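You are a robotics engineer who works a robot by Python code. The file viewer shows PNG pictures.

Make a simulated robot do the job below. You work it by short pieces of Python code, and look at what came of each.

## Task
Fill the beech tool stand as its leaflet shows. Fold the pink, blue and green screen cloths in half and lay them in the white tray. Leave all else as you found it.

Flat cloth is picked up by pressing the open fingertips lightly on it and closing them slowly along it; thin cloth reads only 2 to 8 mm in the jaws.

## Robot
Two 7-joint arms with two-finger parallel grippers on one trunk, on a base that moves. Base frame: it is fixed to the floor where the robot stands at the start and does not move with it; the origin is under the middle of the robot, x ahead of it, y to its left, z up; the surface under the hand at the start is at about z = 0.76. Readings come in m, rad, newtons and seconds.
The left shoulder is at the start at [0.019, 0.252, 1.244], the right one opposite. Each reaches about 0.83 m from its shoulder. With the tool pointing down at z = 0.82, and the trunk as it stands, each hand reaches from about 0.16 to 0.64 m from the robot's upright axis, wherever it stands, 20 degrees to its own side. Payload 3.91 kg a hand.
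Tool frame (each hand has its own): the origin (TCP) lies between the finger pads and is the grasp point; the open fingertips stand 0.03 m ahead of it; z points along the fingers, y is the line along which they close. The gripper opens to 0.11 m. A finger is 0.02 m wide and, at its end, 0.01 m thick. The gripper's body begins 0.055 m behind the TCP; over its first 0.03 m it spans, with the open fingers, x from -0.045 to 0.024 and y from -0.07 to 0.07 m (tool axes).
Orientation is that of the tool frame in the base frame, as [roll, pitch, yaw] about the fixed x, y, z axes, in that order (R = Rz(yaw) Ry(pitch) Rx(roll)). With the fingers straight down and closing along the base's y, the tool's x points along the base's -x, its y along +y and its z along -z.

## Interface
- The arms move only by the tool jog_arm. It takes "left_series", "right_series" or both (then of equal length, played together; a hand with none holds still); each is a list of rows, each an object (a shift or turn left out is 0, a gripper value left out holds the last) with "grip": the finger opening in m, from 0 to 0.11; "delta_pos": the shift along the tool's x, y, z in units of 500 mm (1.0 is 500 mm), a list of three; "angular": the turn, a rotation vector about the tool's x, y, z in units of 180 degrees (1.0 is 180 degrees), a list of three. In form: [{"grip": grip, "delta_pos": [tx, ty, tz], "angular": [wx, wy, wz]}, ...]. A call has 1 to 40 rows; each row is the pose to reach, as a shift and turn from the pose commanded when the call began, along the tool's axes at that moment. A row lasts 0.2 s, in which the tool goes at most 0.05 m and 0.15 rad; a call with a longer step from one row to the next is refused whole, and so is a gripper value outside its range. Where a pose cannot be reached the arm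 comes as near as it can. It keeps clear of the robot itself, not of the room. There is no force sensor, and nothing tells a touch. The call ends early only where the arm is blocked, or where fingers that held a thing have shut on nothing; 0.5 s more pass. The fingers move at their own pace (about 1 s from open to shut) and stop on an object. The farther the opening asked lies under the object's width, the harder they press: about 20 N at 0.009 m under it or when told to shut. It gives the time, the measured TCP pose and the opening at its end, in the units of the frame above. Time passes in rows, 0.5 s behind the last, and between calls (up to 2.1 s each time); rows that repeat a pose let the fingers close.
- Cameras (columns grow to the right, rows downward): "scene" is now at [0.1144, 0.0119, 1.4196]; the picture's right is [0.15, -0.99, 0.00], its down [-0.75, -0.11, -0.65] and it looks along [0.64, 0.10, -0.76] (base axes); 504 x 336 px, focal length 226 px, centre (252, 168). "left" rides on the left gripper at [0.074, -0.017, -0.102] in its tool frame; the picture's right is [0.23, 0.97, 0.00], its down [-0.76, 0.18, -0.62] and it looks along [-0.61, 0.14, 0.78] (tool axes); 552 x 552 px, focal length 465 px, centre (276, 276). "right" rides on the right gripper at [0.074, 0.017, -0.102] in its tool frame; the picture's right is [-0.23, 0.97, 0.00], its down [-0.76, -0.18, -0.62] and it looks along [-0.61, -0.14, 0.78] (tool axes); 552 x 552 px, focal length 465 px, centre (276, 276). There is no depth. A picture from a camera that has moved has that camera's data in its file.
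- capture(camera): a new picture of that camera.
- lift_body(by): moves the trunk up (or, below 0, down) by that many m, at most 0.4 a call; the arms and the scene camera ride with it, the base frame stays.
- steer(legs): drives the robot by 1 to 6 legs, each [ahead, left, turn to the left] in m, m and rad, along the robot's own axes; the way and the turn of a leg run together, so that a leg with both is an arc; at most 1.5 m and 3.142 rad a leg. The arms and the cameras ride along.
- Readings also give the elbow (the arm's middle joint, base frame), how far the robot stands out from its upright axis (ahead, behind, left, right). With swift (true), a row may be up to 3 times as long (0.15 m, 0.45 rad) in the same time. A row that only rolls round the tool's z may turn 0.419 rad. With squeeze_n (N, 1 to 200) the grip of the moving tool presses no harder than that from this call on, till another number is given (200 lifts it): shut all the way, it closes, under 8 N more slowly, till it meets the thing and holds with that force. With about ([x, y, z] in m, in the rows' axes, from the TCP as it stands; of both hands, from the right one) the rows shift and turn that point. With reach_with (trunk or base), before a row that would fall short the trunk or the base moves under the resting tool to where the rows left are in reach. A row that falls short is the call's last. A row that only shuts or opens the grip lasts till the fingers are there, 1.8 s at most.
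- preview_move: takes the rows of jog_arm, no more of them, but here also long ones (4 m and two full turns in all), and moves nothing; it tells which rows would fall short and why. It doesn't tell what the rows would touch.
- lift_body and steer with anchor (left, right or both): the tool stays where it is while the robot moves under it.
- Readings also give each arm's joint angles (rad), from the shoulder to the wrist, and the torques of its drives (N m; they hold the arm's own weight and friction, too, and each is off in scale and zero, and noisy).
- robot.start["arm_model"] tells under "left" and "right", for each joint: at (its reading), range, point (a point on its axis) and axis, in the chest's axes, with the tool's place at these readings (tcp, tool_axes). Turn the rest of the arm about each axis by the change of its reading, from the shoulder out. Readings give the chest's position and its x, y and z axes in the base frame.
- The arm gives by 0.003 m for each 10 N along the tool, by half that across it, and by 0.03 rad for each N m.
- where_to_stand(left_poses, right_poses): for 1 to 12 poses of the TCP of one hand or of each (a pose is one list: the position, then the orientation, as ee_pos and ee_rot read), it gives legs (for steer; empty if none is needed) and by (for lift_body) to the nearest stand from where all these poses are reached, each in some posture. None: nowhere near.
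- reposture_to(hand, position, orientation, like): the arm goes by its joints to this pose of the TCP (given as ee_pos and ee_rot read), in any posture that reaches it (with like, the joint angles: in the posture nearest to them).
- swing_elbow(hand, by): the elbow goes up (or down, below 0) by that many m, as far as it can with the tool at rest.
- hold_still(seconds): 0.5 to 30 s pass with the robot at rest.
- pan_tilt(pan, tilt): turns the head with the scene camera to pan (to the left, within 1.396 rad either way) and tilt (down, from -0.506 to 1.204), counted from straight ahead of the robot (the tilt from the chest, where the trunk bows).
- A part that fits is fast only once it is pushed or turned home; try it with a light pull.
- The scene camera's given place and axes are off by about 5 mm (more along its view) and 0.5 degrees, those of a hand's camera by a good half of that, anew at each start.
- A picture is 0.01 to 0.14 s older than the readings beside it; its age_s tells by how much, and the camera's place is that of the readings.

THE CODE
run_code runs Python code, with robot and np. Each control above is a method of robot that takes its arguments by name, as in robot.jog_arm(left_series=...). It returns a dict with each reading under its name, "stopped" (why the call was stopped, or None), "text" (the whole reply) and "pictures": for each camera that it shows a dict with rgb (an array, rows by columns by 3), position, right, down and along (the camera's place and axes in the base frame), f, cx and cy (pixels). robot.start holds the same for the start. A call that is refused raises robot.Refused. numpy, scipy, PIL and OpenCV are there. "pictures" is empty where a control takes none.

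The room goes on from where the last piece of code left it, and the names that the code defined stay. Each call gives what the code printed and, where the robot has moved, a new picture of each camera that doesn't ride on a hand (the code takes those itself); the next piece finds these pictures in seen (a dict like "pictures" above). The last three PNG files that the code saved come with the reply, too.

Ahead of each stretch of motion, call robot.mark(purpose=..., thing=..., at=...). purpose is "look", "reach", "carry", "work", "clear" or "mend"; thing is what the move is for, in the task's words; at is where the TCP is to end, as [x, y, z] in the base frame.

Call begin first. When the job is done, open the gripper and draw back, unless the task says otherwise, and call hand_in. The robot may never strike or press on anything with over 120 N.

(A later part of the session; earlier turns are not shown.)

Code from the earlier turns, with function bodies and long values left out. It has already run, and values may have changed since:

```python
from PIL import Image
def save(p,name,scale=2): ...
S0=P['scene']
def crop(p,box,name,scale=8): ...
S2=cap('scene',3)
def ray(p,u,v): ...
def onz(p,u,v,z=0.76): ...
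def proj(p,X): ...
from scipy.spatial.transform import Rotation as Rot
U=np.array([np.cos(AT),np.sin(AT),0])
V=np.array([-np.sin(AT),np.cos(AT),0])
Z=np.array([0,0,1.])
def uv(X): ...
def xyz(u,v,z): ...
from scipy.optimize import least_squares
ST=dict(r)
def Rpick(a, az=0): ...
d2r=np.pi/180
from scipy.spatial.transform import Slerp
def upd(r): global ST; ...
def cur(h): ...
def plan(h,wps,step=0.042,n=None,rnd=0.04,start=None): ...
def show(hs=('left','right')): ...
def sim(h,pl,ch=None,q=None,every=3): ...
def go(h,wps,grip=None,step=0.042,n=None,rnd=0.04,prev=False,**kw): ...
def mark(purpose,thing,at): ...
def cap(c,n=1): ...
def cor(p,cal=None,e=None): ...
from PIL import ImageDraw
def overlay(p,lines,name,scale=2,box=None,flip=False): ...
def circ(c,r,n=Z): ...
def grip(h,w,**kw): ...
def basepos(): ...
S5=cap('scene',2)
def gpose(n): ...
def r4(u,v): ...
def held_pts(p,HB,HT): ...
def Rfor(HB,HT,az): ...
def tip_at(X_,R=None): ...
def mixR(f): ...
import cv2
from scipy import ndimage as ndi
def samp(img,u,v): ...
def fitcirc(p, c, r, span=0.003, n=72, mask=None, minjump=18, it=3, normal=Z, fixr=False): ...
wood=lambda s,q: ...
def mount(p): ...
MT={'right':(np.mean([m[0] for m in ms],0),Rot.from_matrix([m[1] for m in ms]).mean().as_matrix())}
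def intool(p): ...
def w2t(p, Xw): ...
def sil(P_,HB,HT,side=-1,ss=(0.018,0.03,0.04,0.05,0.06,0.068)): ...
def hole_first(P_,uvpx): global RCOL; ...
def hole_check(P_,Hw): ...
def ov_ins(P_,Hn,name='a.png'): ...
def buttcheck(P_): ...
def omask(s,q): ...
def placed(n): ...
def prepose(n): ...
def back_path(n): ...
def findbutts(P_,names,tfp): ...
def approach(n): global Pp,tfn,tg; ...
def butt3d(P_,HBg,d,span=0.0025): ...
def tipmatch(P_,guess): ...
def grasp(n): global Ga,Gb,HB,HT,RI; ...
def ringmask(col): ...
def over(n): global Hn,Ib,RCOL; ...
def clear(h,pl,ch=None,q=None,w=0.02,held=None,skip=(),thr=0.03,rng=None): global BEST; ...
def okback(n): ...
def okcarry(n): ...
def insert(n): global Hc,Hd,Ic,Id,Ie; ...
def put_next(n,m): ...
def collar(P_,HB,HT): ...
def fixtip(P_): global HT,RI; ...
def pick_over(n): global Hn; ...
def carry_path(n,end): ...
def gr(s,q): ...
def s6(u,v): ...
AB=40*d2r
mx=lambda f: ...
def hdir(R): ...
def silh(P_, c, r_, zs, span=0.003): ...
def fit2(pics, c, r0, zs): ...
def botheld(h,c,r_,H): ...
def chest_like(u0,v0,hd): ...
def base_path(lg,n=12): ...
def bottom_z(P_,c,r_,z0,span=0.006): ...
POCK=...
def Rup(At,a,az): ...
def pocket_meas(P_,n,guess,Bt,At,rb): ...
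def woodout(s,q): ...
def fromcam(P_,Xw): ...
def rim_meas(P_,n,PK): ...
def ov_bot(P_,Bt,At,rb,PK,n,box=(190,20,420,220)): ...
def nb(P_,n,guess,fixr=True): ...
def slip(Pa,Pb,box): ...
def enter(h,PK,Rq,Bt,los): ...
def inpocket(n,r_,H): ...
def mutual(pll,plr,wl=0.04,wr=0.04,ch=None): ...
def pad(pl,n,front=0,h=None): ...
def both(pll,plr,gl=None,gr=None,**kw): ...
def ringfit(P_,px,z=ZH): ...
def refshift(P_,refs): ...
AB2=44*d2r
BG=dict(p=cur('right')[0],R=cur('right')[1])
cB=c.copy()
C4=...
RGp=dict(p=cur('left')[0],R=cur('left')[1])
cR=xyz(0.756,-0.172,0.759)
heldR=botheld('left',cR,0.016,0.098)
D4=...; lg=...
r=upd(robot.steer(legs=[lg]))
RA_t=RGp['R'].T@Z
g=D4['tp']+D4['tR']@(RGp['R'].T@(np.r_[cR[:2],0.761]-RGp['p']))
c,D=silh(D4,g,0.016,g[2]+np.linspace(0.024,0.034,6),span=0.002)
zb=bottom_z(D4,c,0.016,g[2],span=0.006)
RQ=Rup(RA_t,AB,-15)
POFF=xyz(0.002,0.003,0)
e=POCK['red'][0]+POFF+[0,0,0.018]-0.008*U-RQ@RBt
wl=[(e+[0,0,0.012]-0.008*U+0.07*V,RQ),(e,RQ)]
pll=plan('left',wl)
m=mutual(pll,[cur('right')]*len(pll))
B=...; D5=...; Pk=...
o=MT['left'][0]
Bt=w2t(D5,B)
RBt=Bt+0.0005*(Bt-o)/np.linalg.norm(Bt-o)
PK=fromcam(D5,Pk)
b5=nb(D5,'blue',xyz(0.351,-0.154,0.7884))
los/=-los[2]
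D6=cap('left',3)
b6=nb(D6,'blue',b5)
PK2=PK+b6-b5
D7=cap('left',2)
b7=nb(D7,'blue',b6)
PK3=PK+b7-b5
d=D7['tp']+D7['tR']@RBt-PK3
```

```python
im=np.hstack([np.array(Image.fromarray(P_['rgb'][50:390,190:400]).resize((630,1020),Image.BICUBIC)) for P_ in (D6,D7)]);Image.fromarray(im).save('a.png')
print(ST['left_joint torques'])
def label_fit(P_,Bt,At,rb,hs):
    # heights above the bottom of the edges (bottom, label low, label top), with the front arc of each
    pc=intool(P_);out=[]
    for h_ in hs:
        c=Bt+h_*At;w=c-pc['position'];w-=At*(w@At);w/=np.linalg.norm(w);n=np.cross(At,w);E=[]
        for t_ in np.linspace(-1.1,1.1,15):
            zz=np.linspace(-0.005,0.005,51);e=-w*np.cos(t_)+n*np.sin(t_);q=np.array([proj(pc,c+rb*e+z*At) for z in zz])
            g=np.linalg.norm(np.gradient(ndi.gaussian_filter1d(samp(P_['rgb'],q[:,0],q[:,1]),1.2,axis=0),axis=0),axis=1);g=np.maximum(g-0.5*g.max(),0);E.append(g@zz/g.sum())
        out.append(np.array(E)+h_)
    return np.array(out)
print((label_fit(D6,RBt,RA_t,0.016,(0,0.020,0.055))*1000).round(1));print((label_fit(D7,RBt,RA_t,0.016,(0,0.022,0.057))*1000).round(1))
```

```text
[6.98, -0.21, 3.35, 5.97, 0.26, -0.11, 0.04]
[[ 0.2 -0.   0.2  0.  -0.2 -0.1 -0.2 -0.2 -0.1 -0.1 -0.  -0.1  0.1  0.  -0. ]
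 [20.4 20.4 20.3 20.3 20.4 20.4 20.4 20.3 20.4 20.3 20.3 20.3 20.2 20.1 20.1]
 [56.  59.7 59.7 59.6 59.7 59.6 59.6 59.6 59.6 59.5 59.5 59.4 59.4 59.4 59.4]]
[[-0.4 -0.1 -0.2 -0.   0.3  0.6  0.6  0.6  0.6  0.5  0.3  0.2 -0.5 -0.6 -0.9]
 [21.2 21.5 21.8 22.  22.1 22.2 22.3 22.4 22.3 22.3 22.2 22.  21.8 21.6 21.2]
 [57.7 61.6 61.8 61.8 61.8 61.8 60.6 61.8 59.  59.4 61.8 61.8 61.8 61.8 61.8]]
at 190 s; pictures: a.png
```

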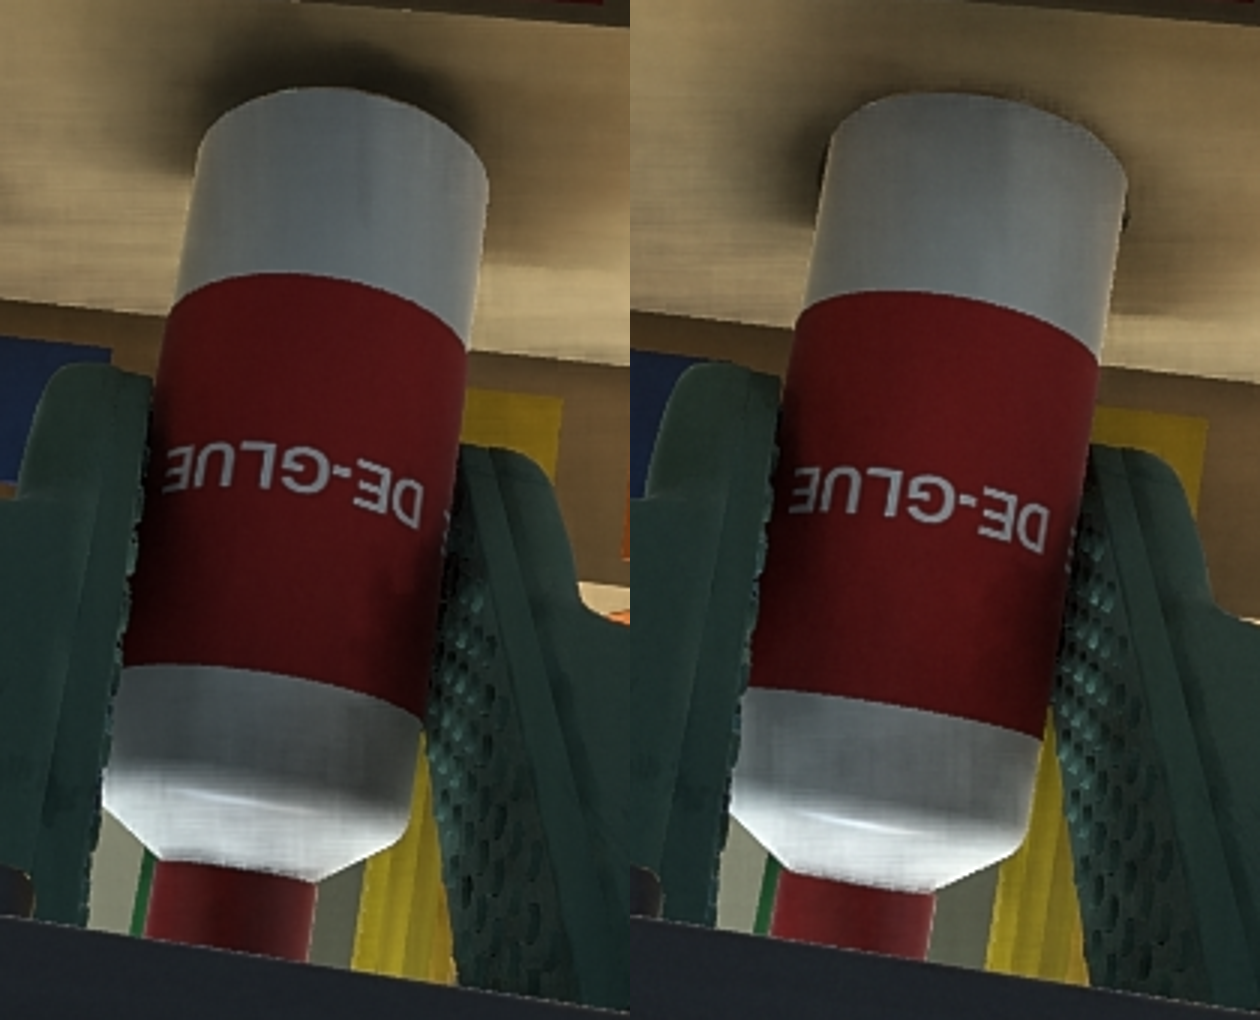

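```python
def edge_pts(P_,Bt,At,rb,hs,sil_h=(),span=0.004):
    pc=intool(P_);out=[]
    def edge(Q):
        q=np.array([proj(pc,x) for x in Q]);g=np.linalg.norm(np.gradient(ndi.gaussian_filter1d(samp(P_['rgb'],q[:,0],q[:,1]),1.2,axis=0),axis=0),axis=1);g=np.maximum(g-0.5*g.max(),0);return g@q/g.sum()
    w=Bt-pc['position'];w-=At*(w@At);w/=np.linalg.norm(w);n=np.cross(At,w)
    for h_ in hs:
        for t_ in np.linspace(-1.15,1.15,17):
            e=-w*np.cos(t_)+n*np.sin(t_);out.append((h_,edge([Bt+(h_+z)*At+rb*e for z in np.linspace(-span,span,51)])))
    for h_ in sil_h:
        for sg in (1,-1):out.append((None,edge([Bt+h_*At+sg*x*n for x in np.linspace(rb-0.002,rb+0.002,41)])))
    return out
def fit_bottle(P_,Bt,At,rb,hs,sil_h,its=3):
    pc=intool(P_);o=pc['position']
    for it in range(its):
        E=edge_pts(P_,Bt,At,rb,hs,sil_h,0.004 if it==0 else 0.002)
        def f(x):
            B_=Bt+x[:3];A=Rot.from_rotvec([0,x[3],0]).apply(At);res=[]
            for h_,q in E:
                _,d=ray(pc,*q)
                if h_ is None:
                    m=np.cross(d,A);res.append(abs((B_-o)@m)/np.linalg.norm(m)-rb)
                else:
                    a=np.cross(A,[0,1,0]);a/=np.linalg.norm(a);b=np.cross(A,a);t=np.linspace(0,2*np.pi,720);Cc=B_+h_*A+rb*(np.outer(np.cos(t),a)+np.outer(np.sin(t),b))
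                    Cc=Cc[(Cc-o)@pc['along']<(B_+h_*A-o)@pc['along']+0.004];D=np.linalg.norm(np.cross(Cc-o,d),axis=1);k=D.argmin();res.append(np.sign(np.cross(Cc[k]-o,d)[1])*D[k])
            return np.array(res)
        s=least_squares(f,np.zeros(4),x_scale=[.001,.001,.001,.02],diff_step=None,loss='cauchy',f_scale=0.00015,jac='3-point');Bt=Bt+s.x[:3];At=Rot.from_rotvec([0,s.x[3],0]).apply(At)
    print('fit',Bt,At,'med res',np.median(abs(s.fun)));return Bt,At
HS=(0,0.0203,0.0596);SH=(0.004,0.008,0.012,0.016,0.023,0.026)
B6_,A6=fit_bottle(D6,RBt,RA_t,0.016,HS,SH)
A7=Rot.from_rotvec([0,0.1,0]).apply(A6);piv=B6_+0.045*A6
for sg in (1,-1):
    A7=Rot.from_rotvec([0,0.09*sg,0]).apply(A6);B7_=piv-0.045*A7+0.002*A6
    if B7_[0]>B6_[0]:break
B7_,A7=fit_bottle(D7,B7_,A7,0.016,HS,SH,4)
print('tilt deg',np.degrees(np.arccos(A7@A6)),np.degrees(np.arccos(A6@RA_t)))
Bw=D7['tp']+D7['tR']@B7_;Aw=D7['tR']@A7;hh=hdir(D7['tR']);near=Bw-0.016*(hh-Aw*(hh@Aw));print('centre',uv(Bw-PK3)*1000,'near edge',uv(near-PK3)*1000)
overlay(intool(D7),[circ(B7_+h_*A7,0.016,A7) for h_ in HS],'a.png',2.5,(190,50,400,390))
```

```text
fit [0.0261 0.0002 0.0531] [-0.6411 -0.0058 -0.7674] med res 6.121566538649581e-05
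fit [0.0279 0.0001 0.0504] [-0.72   -0.0058 -0.6939] med res 7.516474917251123e-05
tilt deg 6.182716493449127 0.23308923399584477
centre [-1.2936  0.6926 -2.284 ] near edge [-16.5081   5.1404  -0.7488]
at 190 s; pictures: a.png
```

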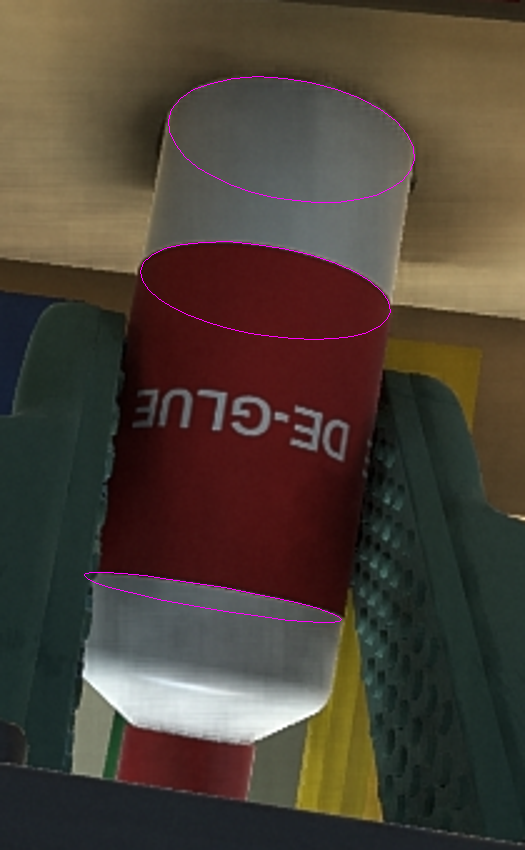

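```python
def rows(h,pl,grip=None):
    p0,R0_=CMD.pop(h) if h in CMD else cur(h);out=[]
    for i,(p,R) in enumerate(pl):
        row={'delta_pos':[float(x) for x in R0_.T@(p-p0)/0.5],'angular':[float(x) for x in Rot.from_matrix(R0_.T@R).as_rotvec()/np.pi]}
        g=grip[i] if isinstance(grip,(list,np.ndarray)) else grip
        if g is not None: row['grip']=float(g)
        out.append(row)
    return out
CMD={'left':(PK2-[0,0,0.006]-RQ@RBt,RQ)}
o=MT['left'][0];RBt=B7_-0.0012*(B7_-o)/np.linalg.norm(B7_-o);RA_t=A7
RQold=RQ;RQ=Rup(RA_t,AB,-15)
p,R=cur('left')
pl=[(p+[0,0,0.002],RQold),(PK3+[0,0,0.003]-Rot.from_matrix([RQold,RQ]).mean().as_matrix()@RBt,Rot.from_matrix([RQold,RQ]).mean().as_matrix()),(PK3+[0,0,0.003]-RQ@RBt,RQ)]
mark('mend','red bottle',pl[-1][0])
r=upd(robot.jog_arm(left_series=rows('left',pl)));print(r['stopped']);show(['left'])
D8=cap('left',3);B8_,A8=fit_bottle(D8,B7_,A7,0.016,HS,SH)
RBt=B8_-0.0012*(B8_-o)/np.linalg.norm(B8_-o);RA_t=A8
b8=nb(D8,'blue',b7);PK4=PK+b8-b5
f=fitcirc(D8,PK4,0.017,span=0.0015,mask=woodout,it=3,n=144,fixr=True);print('own rim',f and (uv(fromcam(D8,f[0])-PK4)*1000,f[2:]))
d=D8['tp']+D8['tR']@RBt-PK4;print('bottom - pocket',uv(d)*1000,'axis',uv(D8['tR']@RA_t));ov_bot(D8,RBt,RA_t,0.016,PK4,'red',(190,20,420,200))
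```

```text
None
left uvz [ 0.3356 -0.2118  0.8466] z [ 0.691 -0.196 -0.696] w 0.0308 elb [0.093 0.081 0.846] q [0.812, 0.316, -0.965, 2.217, -0.07, -1.555, 0.785]
fit [0.0282 0.0001 0.0502] [-0.7282 -0.0058 -0.6853] med res 8.607931161494035e-05
blue [ 0.3503 -0.1546  0.789 ] (0.02, 81, np.float64(0.00010025229329432492))
own rim (array([-0.7909,  0.2745,  0.4738]), (56, np.float64(6.245490349054625e-05)))
bottom - pocket [0.1688 0.323  2.4916] axis [ 0.015  -0.001   0.9999]
at 191 s; pictures: scene, a.png
```

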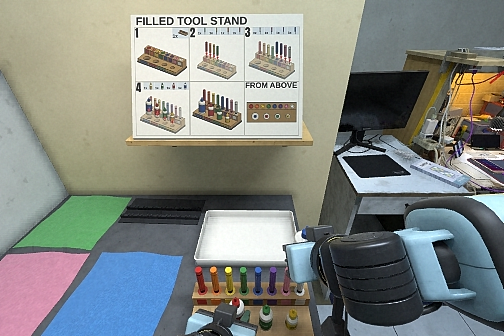

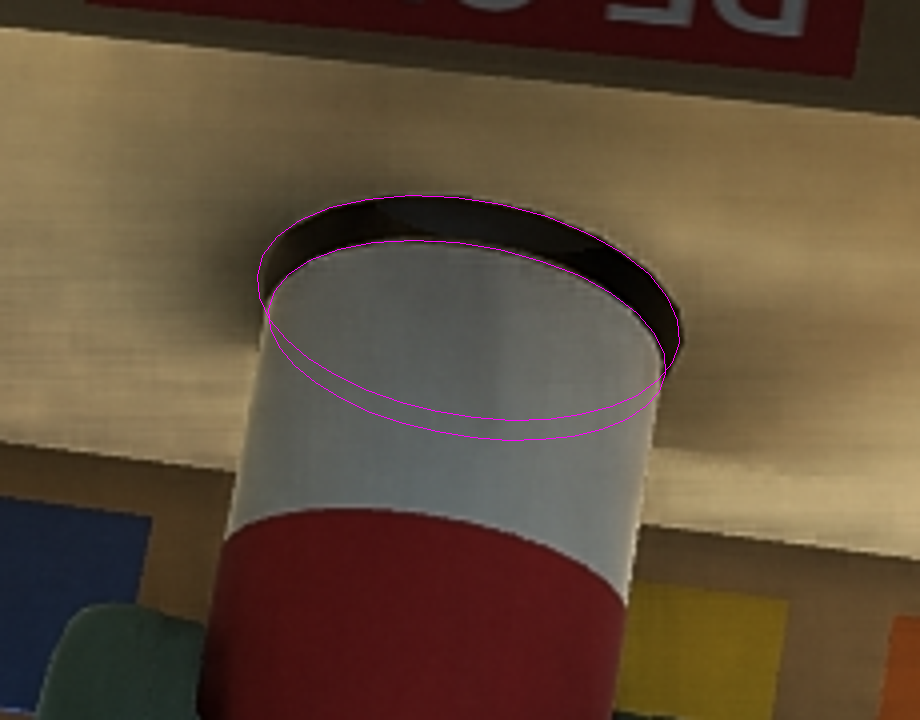

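```python
RQ=Rup(RA_t,AB,-15);PK5=PK4+0.0003*hdir(RQ)
mark('carry','red bottle',PK5-[0,0,0.016]-RQ@RBt)
go('left',[(PK5-[0,0,0.0055]-RQ@RBt,RQ)],n=3)
D9=cap('left',2);s=slip(D8,D9,(255,200,325,240));b9=nb(D9,'blue',b8);PK6=PK+b9-b5
d=D9['tp']+D9['tR']@RBt-PK6;print('bottom - pocket',uv(d)*1000);ov_bot(D9,RBt,RA_t,0.016,PK6,'red',(190,20,420,200))
```

```text
left uvz [ 0.3352 -0.2119  0.8388] z [ 0.708 -0.188 -0.681] w 0.0308 elb [0.086 0.082 0.844] q [0.792, 0.323, -0.979, 2.203, -0.113, -1.52, 0.801]
slip px [0. 0.] 0.996
blue [ 0.3489 -0.155   0.7895] (0.02, 82, np.float64(0.00011348011625436118))
bottom - pocket [ 2.662   0.7182 -5.574 ]
at 191 s; pictures: scene, a.png
```

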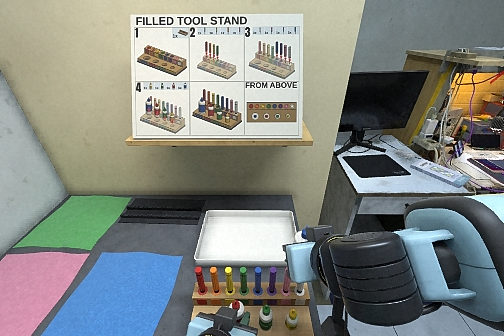

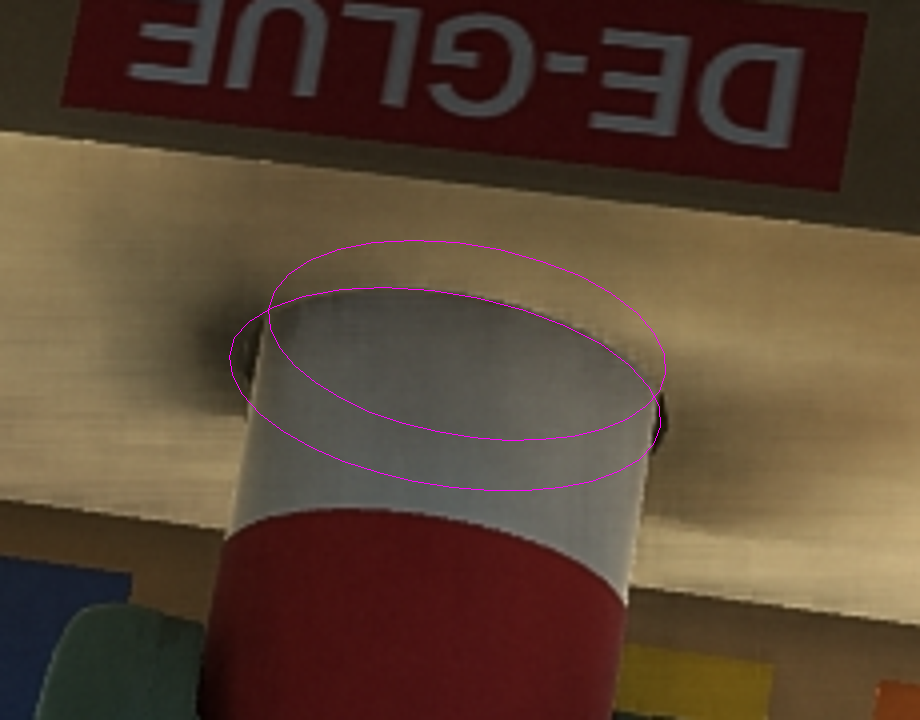

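```python
p,R=cur('left')
go('left',[(p-[0,0,0.0105],R)],step=0.006)
D10=cap('left',2);s=slip(D9,D10,(255,200,325,240))
mark('clear','red bottle',cur('left')[0]-0.05*R[:,2])
grip('left',0.042)
D11=cap('left',2);slip(D10,D11,(255,200,325,240));save(D11,'a.png',1.5)
inpocket('red',0.016,0.098)
BA_t=BG['R'].T@Z;g=C4['tp']+C4['tR']@(BG['R'].T@(np.r_[cB[:2],0.759]-BG['p']))
C5=cap('right',3);g=C5['tp']+C5['tR']@(BG['R'].T@(np.r_[cB[:2],0.759]-BG['p']))
c,D=silh(C5,g,0.019,g[2]+np.linspace(0.004,0.016,6),span=0.002);zb=bottom_z(C5,c,0.019,g[2],span=0.005);print(uv(g),uv(c),zb)
BBt=w2t(C5,np.r_[c[:2],zb[0]]);print(BBt,BA_t)
print((label_fit(C5,BBt,BA_t,0.019,(0,0.024,0.070))*1000).round(1))
overlay(intool(C5),[circ(BBt+h_*BA_t,0.019,BA_t) for h_ in (0,0.024,0.07)],'b.png',1.5,(0,0,552,400))
```

```text
left uvz [ 0.3353 -0.2119  0.8277] z [ 0.708 -0.187 -0.681] w 0.0308 elb [0.082 0.084 0.843] q [0.777, 0.33, -0.986, 2.182, -0.129, -1.487, 0.81]
slip px [ 0.25 -0.25] 0.979
left width 0.0419 t 193.2
slip px [-0.25 -0.25] 0.974
[ 0.3864 -0.347   0.9287] [ 0.3865 -0.3468  0.9287] (np.float64(0.9271895998341508), np.float64(0.00017621665893448524))
[ 0.0357 -0.0003  0.0531] [-0.6983 -0.0026 -0.7158]
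[[ 0.7  0.4  0.4  0.2  0.  -0.  -0.1 -0.2 -0.2 -0.1 -0.  -2.   0.1  0.2  0.1]
 [24.7 24.7 24.7 24.7 24.6 24.6 24.6 24.6 24.6 24.6 24.6 24.6 24.6 24.5 24.4]
 [71.8 71.8 71.8 71.9 71.8 71.8 71.8 71.8 71.8 71.8 71.9 71.9 71.8 71.9 71.9]]
at 193 s; pictures: scene, a.png, b.png
```

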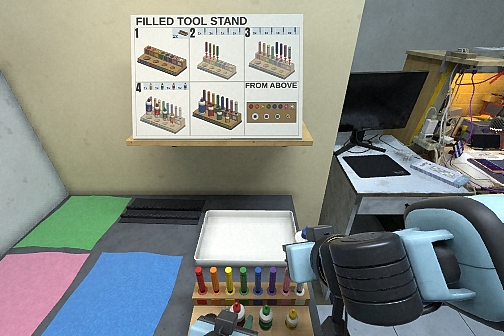

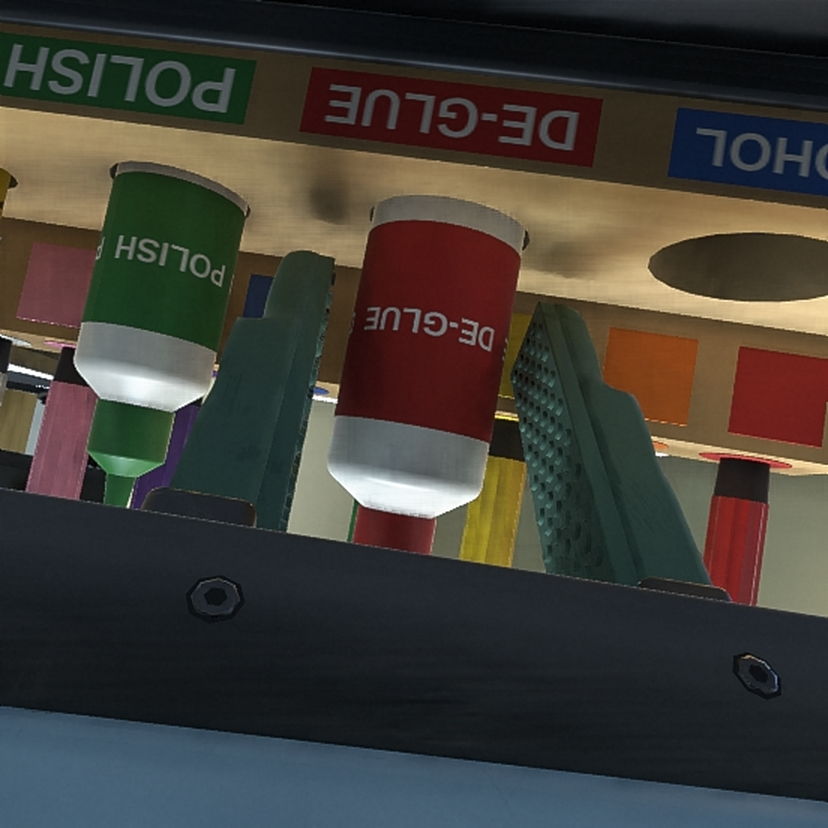

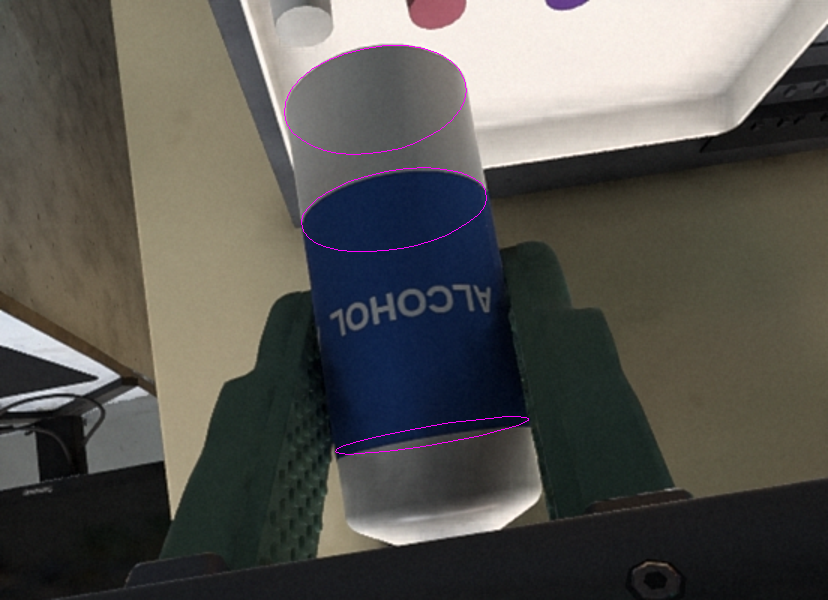

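```python
p,R=cur('left');RLs=Rpick(20*d2r,-90*d2r);mxl=lambda f:Slerp([0,1],Rot.from_matrix([R,RLs]))(f).as_matrix()
wl=[(p-0.06*R[:,2],R),(p-0.068*R[:,2]+0.09*V+[0,0,0.012],mxl(0.25)),(xyz(0.31,0.04,0.89),RLs)]
RGb=Rup(BA_t,AB2,-4);RGh=Rup(BA_t,AB2,8)
e=POCK['blue'][0]+[0,0,0.018]-0.010*U-RGb@BBt
p,R=cur('right')
wr=[(xyz(0.335,-0.30,0.985),RGh),(e+[0,0,0.10]-0.015*V,RGb),(e,RGb)]
pll=plan('left',wl,rnd=0.025);plr=pad(plan('right',wr,n=11,rnd=0.05),19,8,'right');pll=pad(pll,19)
heldB=[(BBt+s*BA_t,r_) for s,r_ in ((0.004,0.004),(0.019,0.019),(0.06,0.019),(0.105,0.005))]+[(BBt+0.002*BA_t+0.019*np.array(x),0.002) for x in ((0,1,0),(0,-1,0),(0.716,0,-0.698),(-0.716,0,0.698))]
clear('left',pll,w=0.042,rng=(2,0),thr=0.025);b1=BEST;clear('right',plr,held=heldB,w=0.038,thr=0.02);m=mutual(pll,plr);sim('left',pll,every=4)
print(robot.preview_move(left_series=rows('left',pll),right_series=rows('right',plr))['text'])
```

```text
left rows 19 ikerr 0.0065 margin [1.92 0.74 1.56 0.   1.36 0.37 2.18] {}
right rows 19 ikerr 0.0 margin [0.8  0.26 0.66 0.17 0.43 0.22 1.51] {'tip/in_red': (0.018, 18), 'held/standlo': (0.018, 18)}
arm to arm 0.082
0 0.0 [ 0.78  0.34 -1.    2.25 -0.13 -1.54  0.82] tcp [ 0.321 -0.209  0.841] elb [0.081 0.088 0.844] wr [ 0.186 -0.173  0.97 ]
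4 0.0065 [ 0.8   0.72 -0.78  2.51  0.41 -1.49  0.57] tcp [ 0.287 -0.115  0.885] elb [0.072 0.204 0.902] wr [ 0.184 -0.056  1.026]
8 0.0 [ 0.87  1.05 -0.64  2.41  1.03 -1.26  0.03] tcp [ 0.297 -0.046  0.888] elb [0.059 0.28  0.988] wr [0.232 0.031 1.049]
12 0.0 [ 0.99  1.13 -0.63  2.18  1.44 -1.41 -0.63] tcp [0.307 0.021 0.889] elb [0.065 0.295 1.022] wr [0.293 0.092 1.065]
16 0.0 [ 1.04  1.13 -0.64  2.11  1.5  -1.5  -0.8 ] tcp [0.31 0.04 0.89] elb [0.07  0.294 1.026] wr [0.31  0.105 1.069]
18 0.0 [ 1.04  1.13 -0.64  2.11  1.5  -1.5  -0.8 ] tcp [0.31 0.04 0.89] elb [0.07  0.294 1.026] wr [0.31  0.105 1.069]
left hand would fall short: row 5, 6 (row 5: joint 4 at its end (1 is at the shoulder); short by 0.022 m and 0.07 rad; another posture of the arm reaches the last pose; with reach_with the robot looks for a place from which the rows are in reach)
at 193 s; pictures: scene
```

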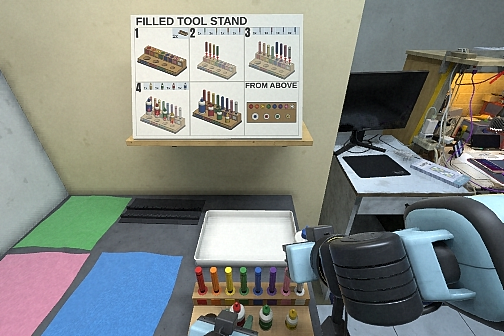

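```python
p,R=cur('left')
wl=[(p-0.056*R[:,2],R),(xyz(0.305,-0.14,0.875),mxl(0.3)),(xyz(0.325,-0.06,0.885),mxl(0.65)),(xyz(0.32,0.04,0.89),RLs)]
pll=pad(plan('left',wl,rnd=0.02),19)
clear('left',pll,w=0.042,rng=(1,0),thr=0.025);b1=BEST;m=mutual(pll,plr)
tx=robot.preview_move(left_series=rows('left',pll),right_series=rows('right',plr))['text'];print(tx)
if 'every row' in tx and b1>=0 and m>0.04:
    mark('carry','blue bottle',e-[0,0,0.034]);both(pll,plr,gl=[0.042]*5+[0.07]*14)
    C6=cap('right',3);E6=cap('left',3)
    B,Pp_,Pk=pocket_meas(C6,'blue',POCK['blue'][0],BBt,BA_t,0.019)
    overlay(C6,[circ(B,0.019),circ(Pk,0.02)],'a.png',2,(0,0,552,300));save(E6,'b.png',2)
```

```text
left rows 19 ikerr 0.0 margin [1.9  0.74 1.56 0.08 1.37 0.37 2.18] {'tip/in_red': (0.014, 1), 'tip/cap_red': (0.021, 1)}
arm to arm 0.082
every row is in reach
left uvz [0.3208 0.0401 0.8895] z [-0.004 -0.346 -0.938] w 0.0699 elb [0.079 0.291 1.026] q [1.093, 1.119, -0.689, 2.065, 1.511, -1.497, -0.808]
right uvz [ 0.3262 -0.1564  0.8686] z [ 0.699 -0.05  -0.713] w 0.037 elb [ 0.287 -0.421  1.113] q [1.967, -0.168, -1.953, 1.798, -2.382, 1.646, -0.977]
bottle [ 0.3387 -0.1575  0.8051] 0.00023 tool [ 0.0357 -0.      0.054 ] 
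pocket plane [ 0.3458 -0.1581  0.788 ] (np.float64(0.019636801750918725), 45, np.float64(6.23402240061896e-05)) by size [ 0.3484 -0.1586  0.7861]
at 198 s; pictures: scene, a.png, b.png
```

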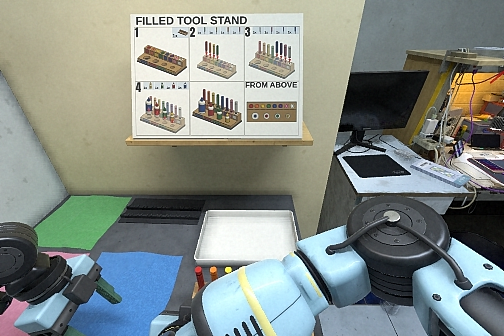

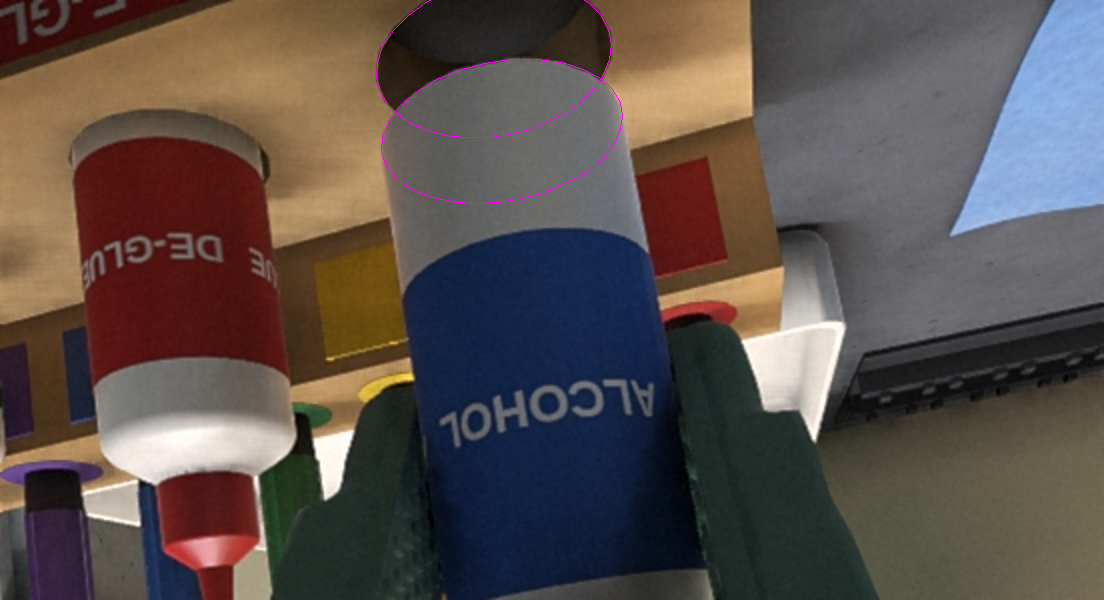

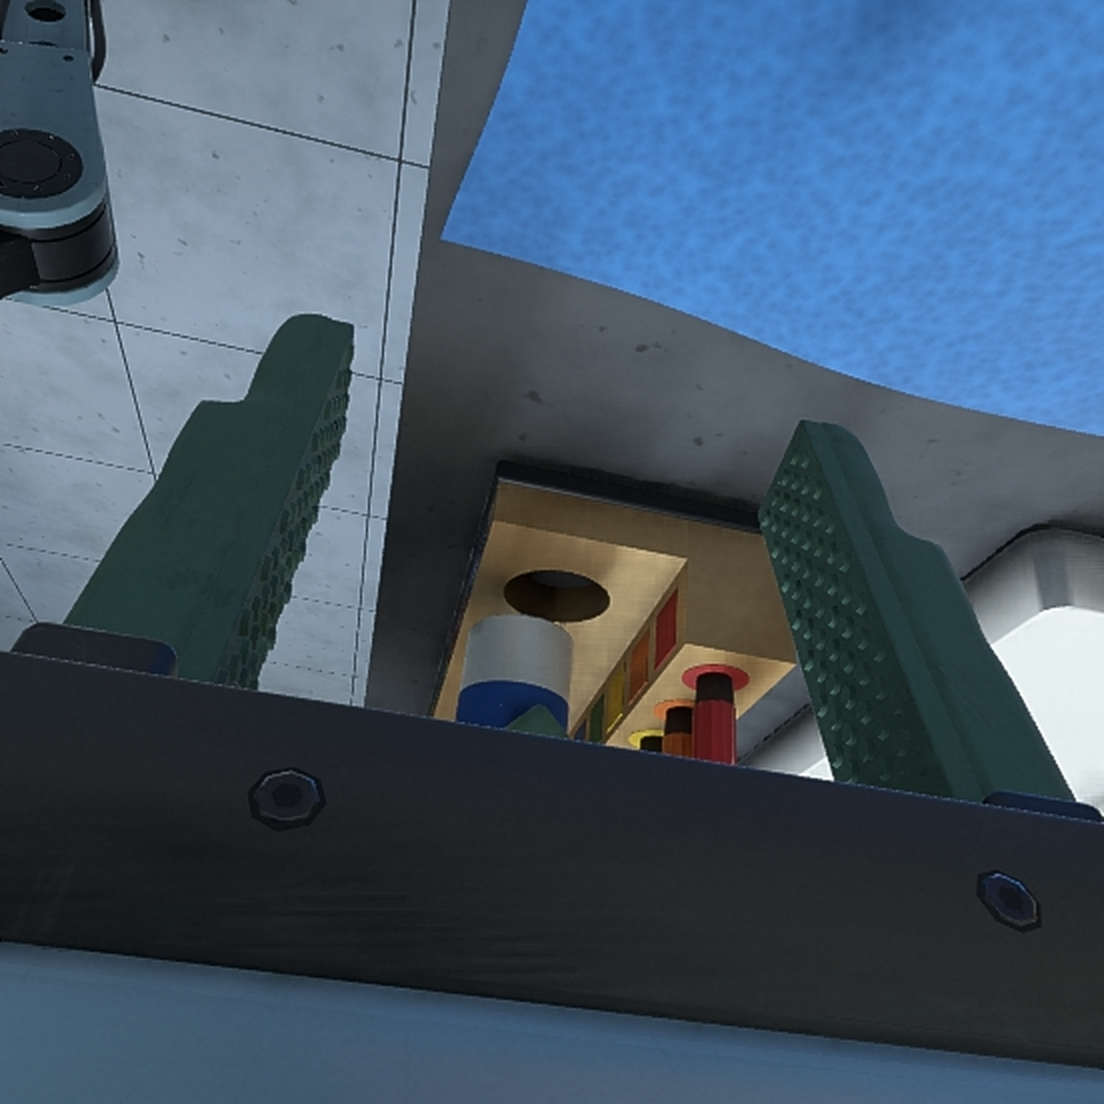

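```python
def side(P_,guess_d):
    f=fitcirc(P_,onz(cor(P_),557/2,595/2,0.788),0.02,span=0.004,mask=woodout,it=4,n=120,fixr=True) if 'PKL' not in globals() else (PKL,)
    pk=f[0];c,D=silh(P_,pk+guess_d,0.019,pk[2]+guess_d[2]+np.linspace(0.005,0.016,6),span=0.004)
    o=cor(P_)['position'];k=((pk+guess_d-o)@V)/((c-o)@V);c2=o+(c-o)*k;c2[2]=pk[2]+guess_d[2];zb=bottom_z(P_,c2,0.019,c2[2],span=0.004)
    d=np.r_[c2[:2],zb[0]]-pk;print('side view: bottle - pocket mm',uv(d)*1000,'size-depth v',round(uv(c-pk)[1]*1000,1));return pk,d
d0=B-Pk;print('own view',uv(d0)*1000)
PKL,d=side(E6,d0)
p,R=cur('right');dv=0.5*(uv(B-Pk)[1]+uv(B-Pp_)[1]);dd=xyz(uv(d)[0],dv,0.5*(d[2]+d0[2]))
go('right',[(p-dd+[0,0,0.0035],R)],n=3)
C7=cap('right',3);E7=cap('left',3)
_,d7=side(E7,np.array([0,0,0.0035]))
BBt=w2t(C6,B);PKr=fromcam(C6,B-dd)
f=fitcirc(C7,PKr,0.0198,span=0.002,mask=woodout,it=3,n=144,fixr=True);print('own rim',f and (uv(C7['tp']+C7['tR']@BBt-fromcam(C7,f[0]))*1000,f[2:]))
ov_bot(C7,BBt,BA_t,0.019,fromcam(C7,f[0]),'blue',(140,0,370,150));overlay(E7,[circ(PKL,0.02),circ(PKL+d7,0.019)],'b.png',8,(235,270,325,345))
```

```text
own view [-9.6919  1.133  18.9895]
side view: bottle - pocket mm [-11.4333   1.133   20.2237] size-depth v 0.4
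right uvz [ 0.3378 -0.1574  0.8524] z [ 0.699 -0.056 -0.713] w 0.037 elb [ 0.287 -0.42   1.105] q [1.944, -0.166, -1.983, 1.749, -2.405, 1.606, -0.984]
side view: bottle - pocket mm [0.2871 0.     4.1859] size-depth v -3.4
own rim (array([1.6879, 0.0523, 3.5921]), (75, np.float64(8.743634354668392e-05)))
at 199 s; pictures: scene, a.png, b.png
```

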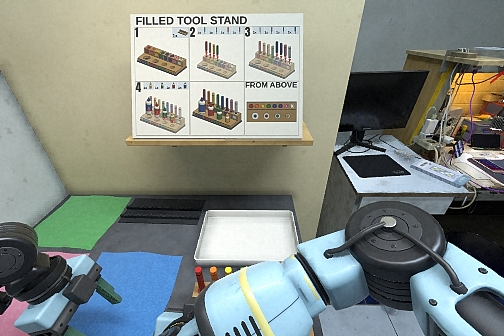

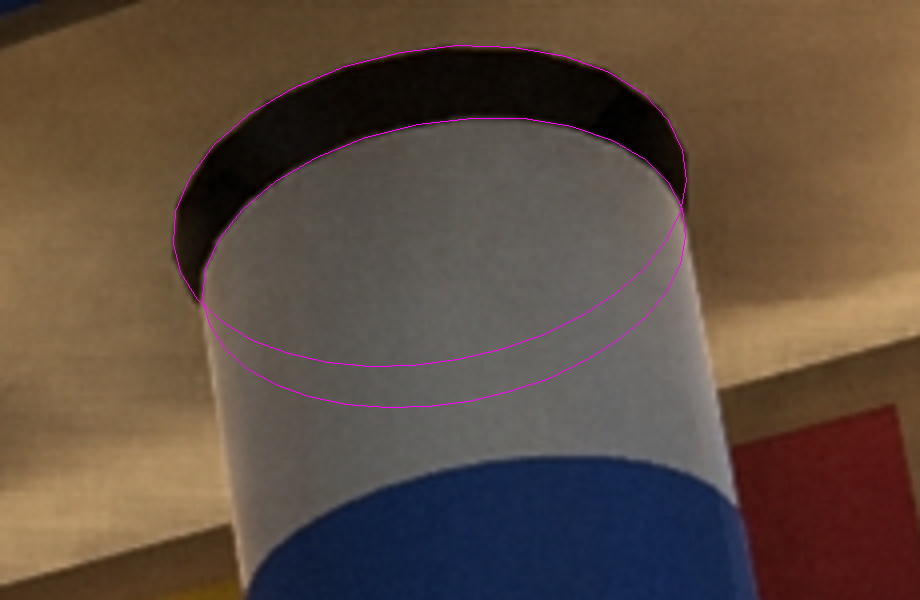

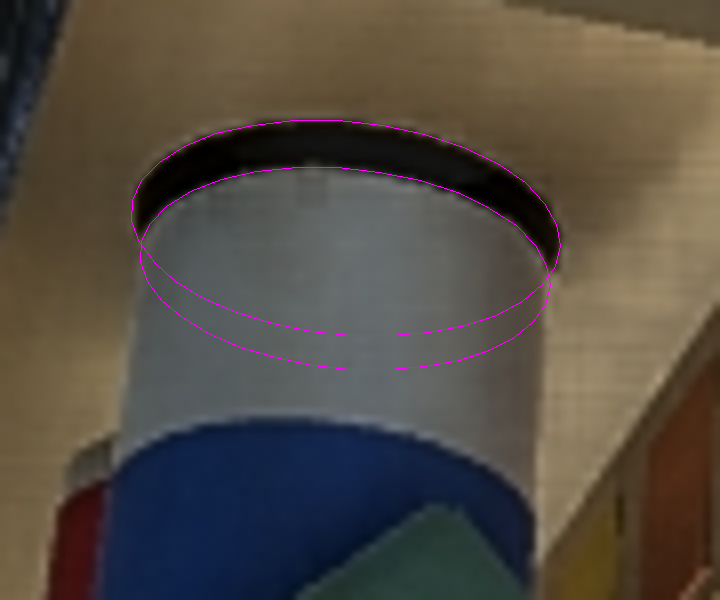

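```python
p,R=cur('right');p1=p-0.0004*U+0.0002*V
go('right',[(p1-[0,0,0.0095],R)],n=3)
C8=cap('right',2);s=slip(C7,C8,(255,188,325,225))
if s<1.5 and cur('right')[0][2]<p[2]-0.008:
    go('right',[(p1-[0,0,0.0198],R)],step=0.006)
    C9=cap('right',2);slip(C7,C9,(255,188,325,225))
    mark('clear','blue bottle',cur('right')[0]-0.05*R[:,2])
    grip('right',0.047)
C10=cap('right',2);slip(C7,C10,(255,188,325,225));save(C10,'a.png',1.5)
E8=cap('left',2);crop(E8,(200,220,420,400),'b.png',3)
```

```text
right uvz [ 0.3368 -0.1574  0.8426] z [ 0.699 -0.055 -0.713] w 0.037 elb [ 0.285 -0.419  1.099] q [1.929, -0.173, -2.0, 1.735, -2.421, 1.597, -0.976]
slip px [0. 0.] 0.996
right uvz [ 0.338  -0.1575  0.8331] z [ 0.699 -0.056 -0.713] w 0.037 elb [ 0.284 -0.418  1.094] q [1.913, -0.176, -2.018, 1.717, -2.435, 1.583, -0.97]
slip px [0. 0.] 0.994
right width 0.047 t 201.0
slip px [ 0.   -0.25] 0.986
at 201 s; pictures: scene, a.png, b.png
```

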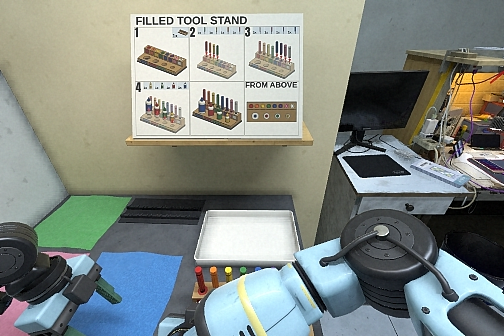

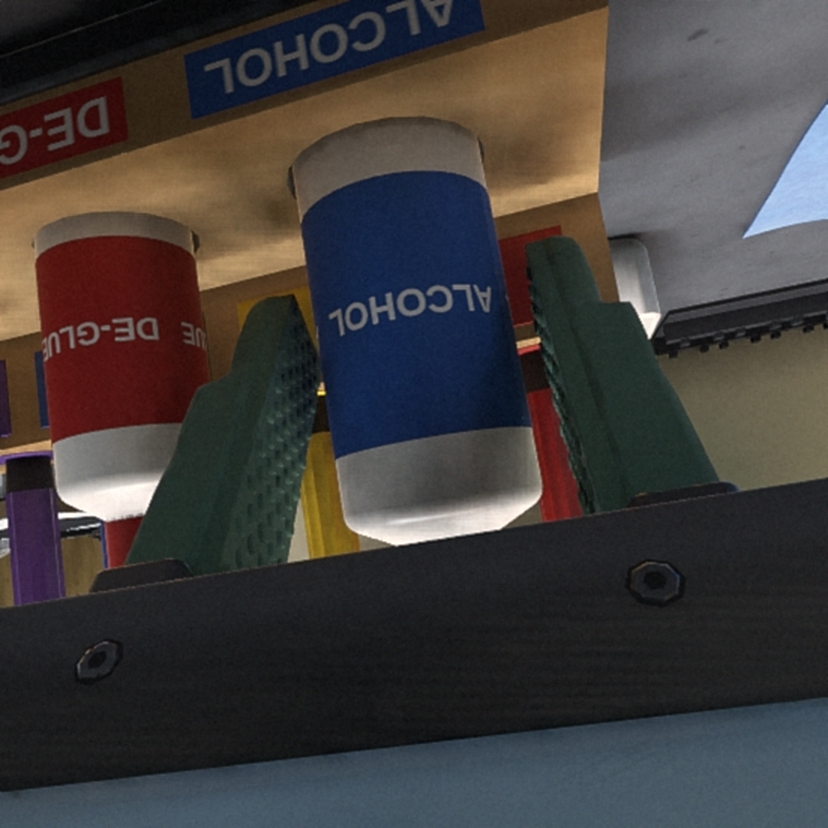

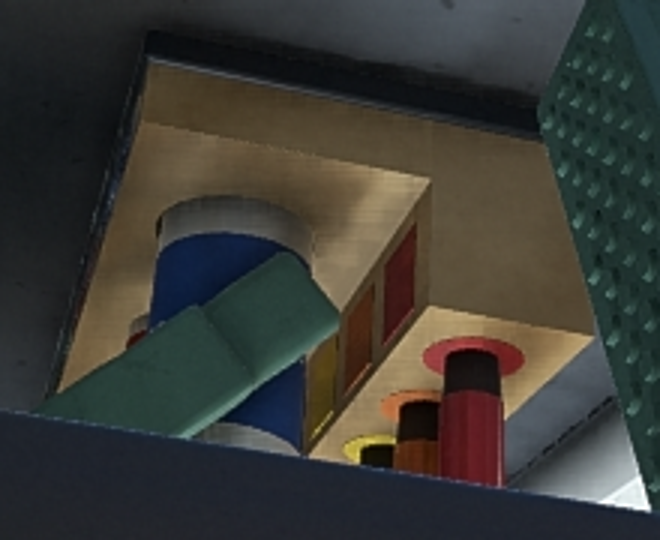

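```python
inpocket('blue',0.019,0.113)
def topview(P_,z=0.762,ur=(0.26,0.86),vr=(-0.44,0.54),res=0.001):
    uu=np.arange(ur[1],ur[0],-res);vv=np.arange(vr[1],vr[0],-res);G_=uu[:,None,None]*U+vv[None,:,None]*V+z*Z
    pc=cor(P_);d=G_-pc['position'];zz=d@pc['along'];mx_=pc['cx']+pc['f']*(d@pc['right'])/zz-0.5;my=pc['cy']+pc['f']*(d@pc['down'])/zz-0.5
    mx_[zz<0.02]=-10
    return cv2.remap(P_['rgb'],mx_.astype(np.float32),my.astype(np.float32),cv2.INTER_CUBIC,borderValue=0),uu,vv
def grid(im,uu,vv,sc=1,step=0.05):
    I=Image.fromarray(im).resize((int(im.shape[1]*sc),int(im.shape[0]*sc)),Image.BICUBIC);d=ImageDraw.Draw(I,'RGBA');res=uu[0]-uu[1]
    for u in np.arange(np.ceil(uu[-1]/step)*step,uu[0],step):
        y=(uu[0]-u)/res*sc;d.line([(0,y),(I.width,y)],fill=(255,255,0,70));d.text((2,y-10),'%.2f'%u,fill=(255,255,0,255))
    for v in np.arange(np.ceil(vv[-1]/step)*step,vv[0],step):
        x=(vv[0]-v)/res*sc;d.line([(x,0),(x,I.height)],fill=(255,255,0,70));d.text((x+2,2),'%.2f'%v,fill=(255,255,0,255))
    return I
HUE={'blue':(100,112),'pink':(160,175),'green':(55,72)}
def cmask(im,n):
    h=cv2.cvtColor(im,cv2.COLOR_RGB2HSV);m=(h[...,0]>=HUE[n][0])&(h[...,0]<=HUE[n][1])&(h[...,1]>(55 if n=='pink' else 95))&(h[...,2]>60)
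    m=ndi.binary_opening(m,iterations=2);l,k=ndi.label(m)
    if k==0:return m
    return ndi.binary_fill_holes(l==1+np.argmax(ndi.sum(m,l,range(1,k+1))))
def outline(P_,n,**kw):
    im,uu,vv=topview(P_,**kw);m=cmask(im,n);i,j=np.nonzero(m);Pn=np.c_[uu[i],vv[j]]
    cs=[Pn[np.argmax(Pn@np.array(s))] for s in ((-1,1),(-1,-1),(1,-1),(1,1))]
    print(n,'area',round(m.sum()*(uu[0]-uu[1])**2,4),'centre',Pn.mean(0),'corners nl nr fr fl',np.round(cs,3).tolist());return Pn
for n in ('blue','pink','green'):outline(S2,n)
outline(S5,'green');outline(S0,'blue')
grid(*topview(S2),sc=1.3).save('a.png')
```

```text
blue area 0.0642 centre [0.4244 0.0862] corners nl nr fr fl [[0.304, 0.222], [0.288, -0.027], [0.541, -0.04], [0.555, 0.201]]
pink area 0.0625 centre [0.426  0.3604] corners nl nr fr fl [[0.305, 0.486], [0.301, 0.238], [0.549, 0.245], [0.543, 0.487]]
green area 0.0498 centre [0.6814 0.3584] corners nl nr fr fl [[0.577, 0.489], [0.566, 0.249], [0.807, 0.241], [0.792, 0.472]]
green area 0.0593 centre [0.6935 0.359 ] corners nl nr fr fl [[0.575, 0.488], [0.564, 0.247], [0.807, 0.238], [0.82, 0.475]]
blue area 0.0644 centre [0.4241 0.0862] corners nl nr fr fl [[0.304, 0.222], [0.29, -0.029], [0.541, -0.039], [0.555, 0.201]]
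at 201 s; pictures: a.png
```

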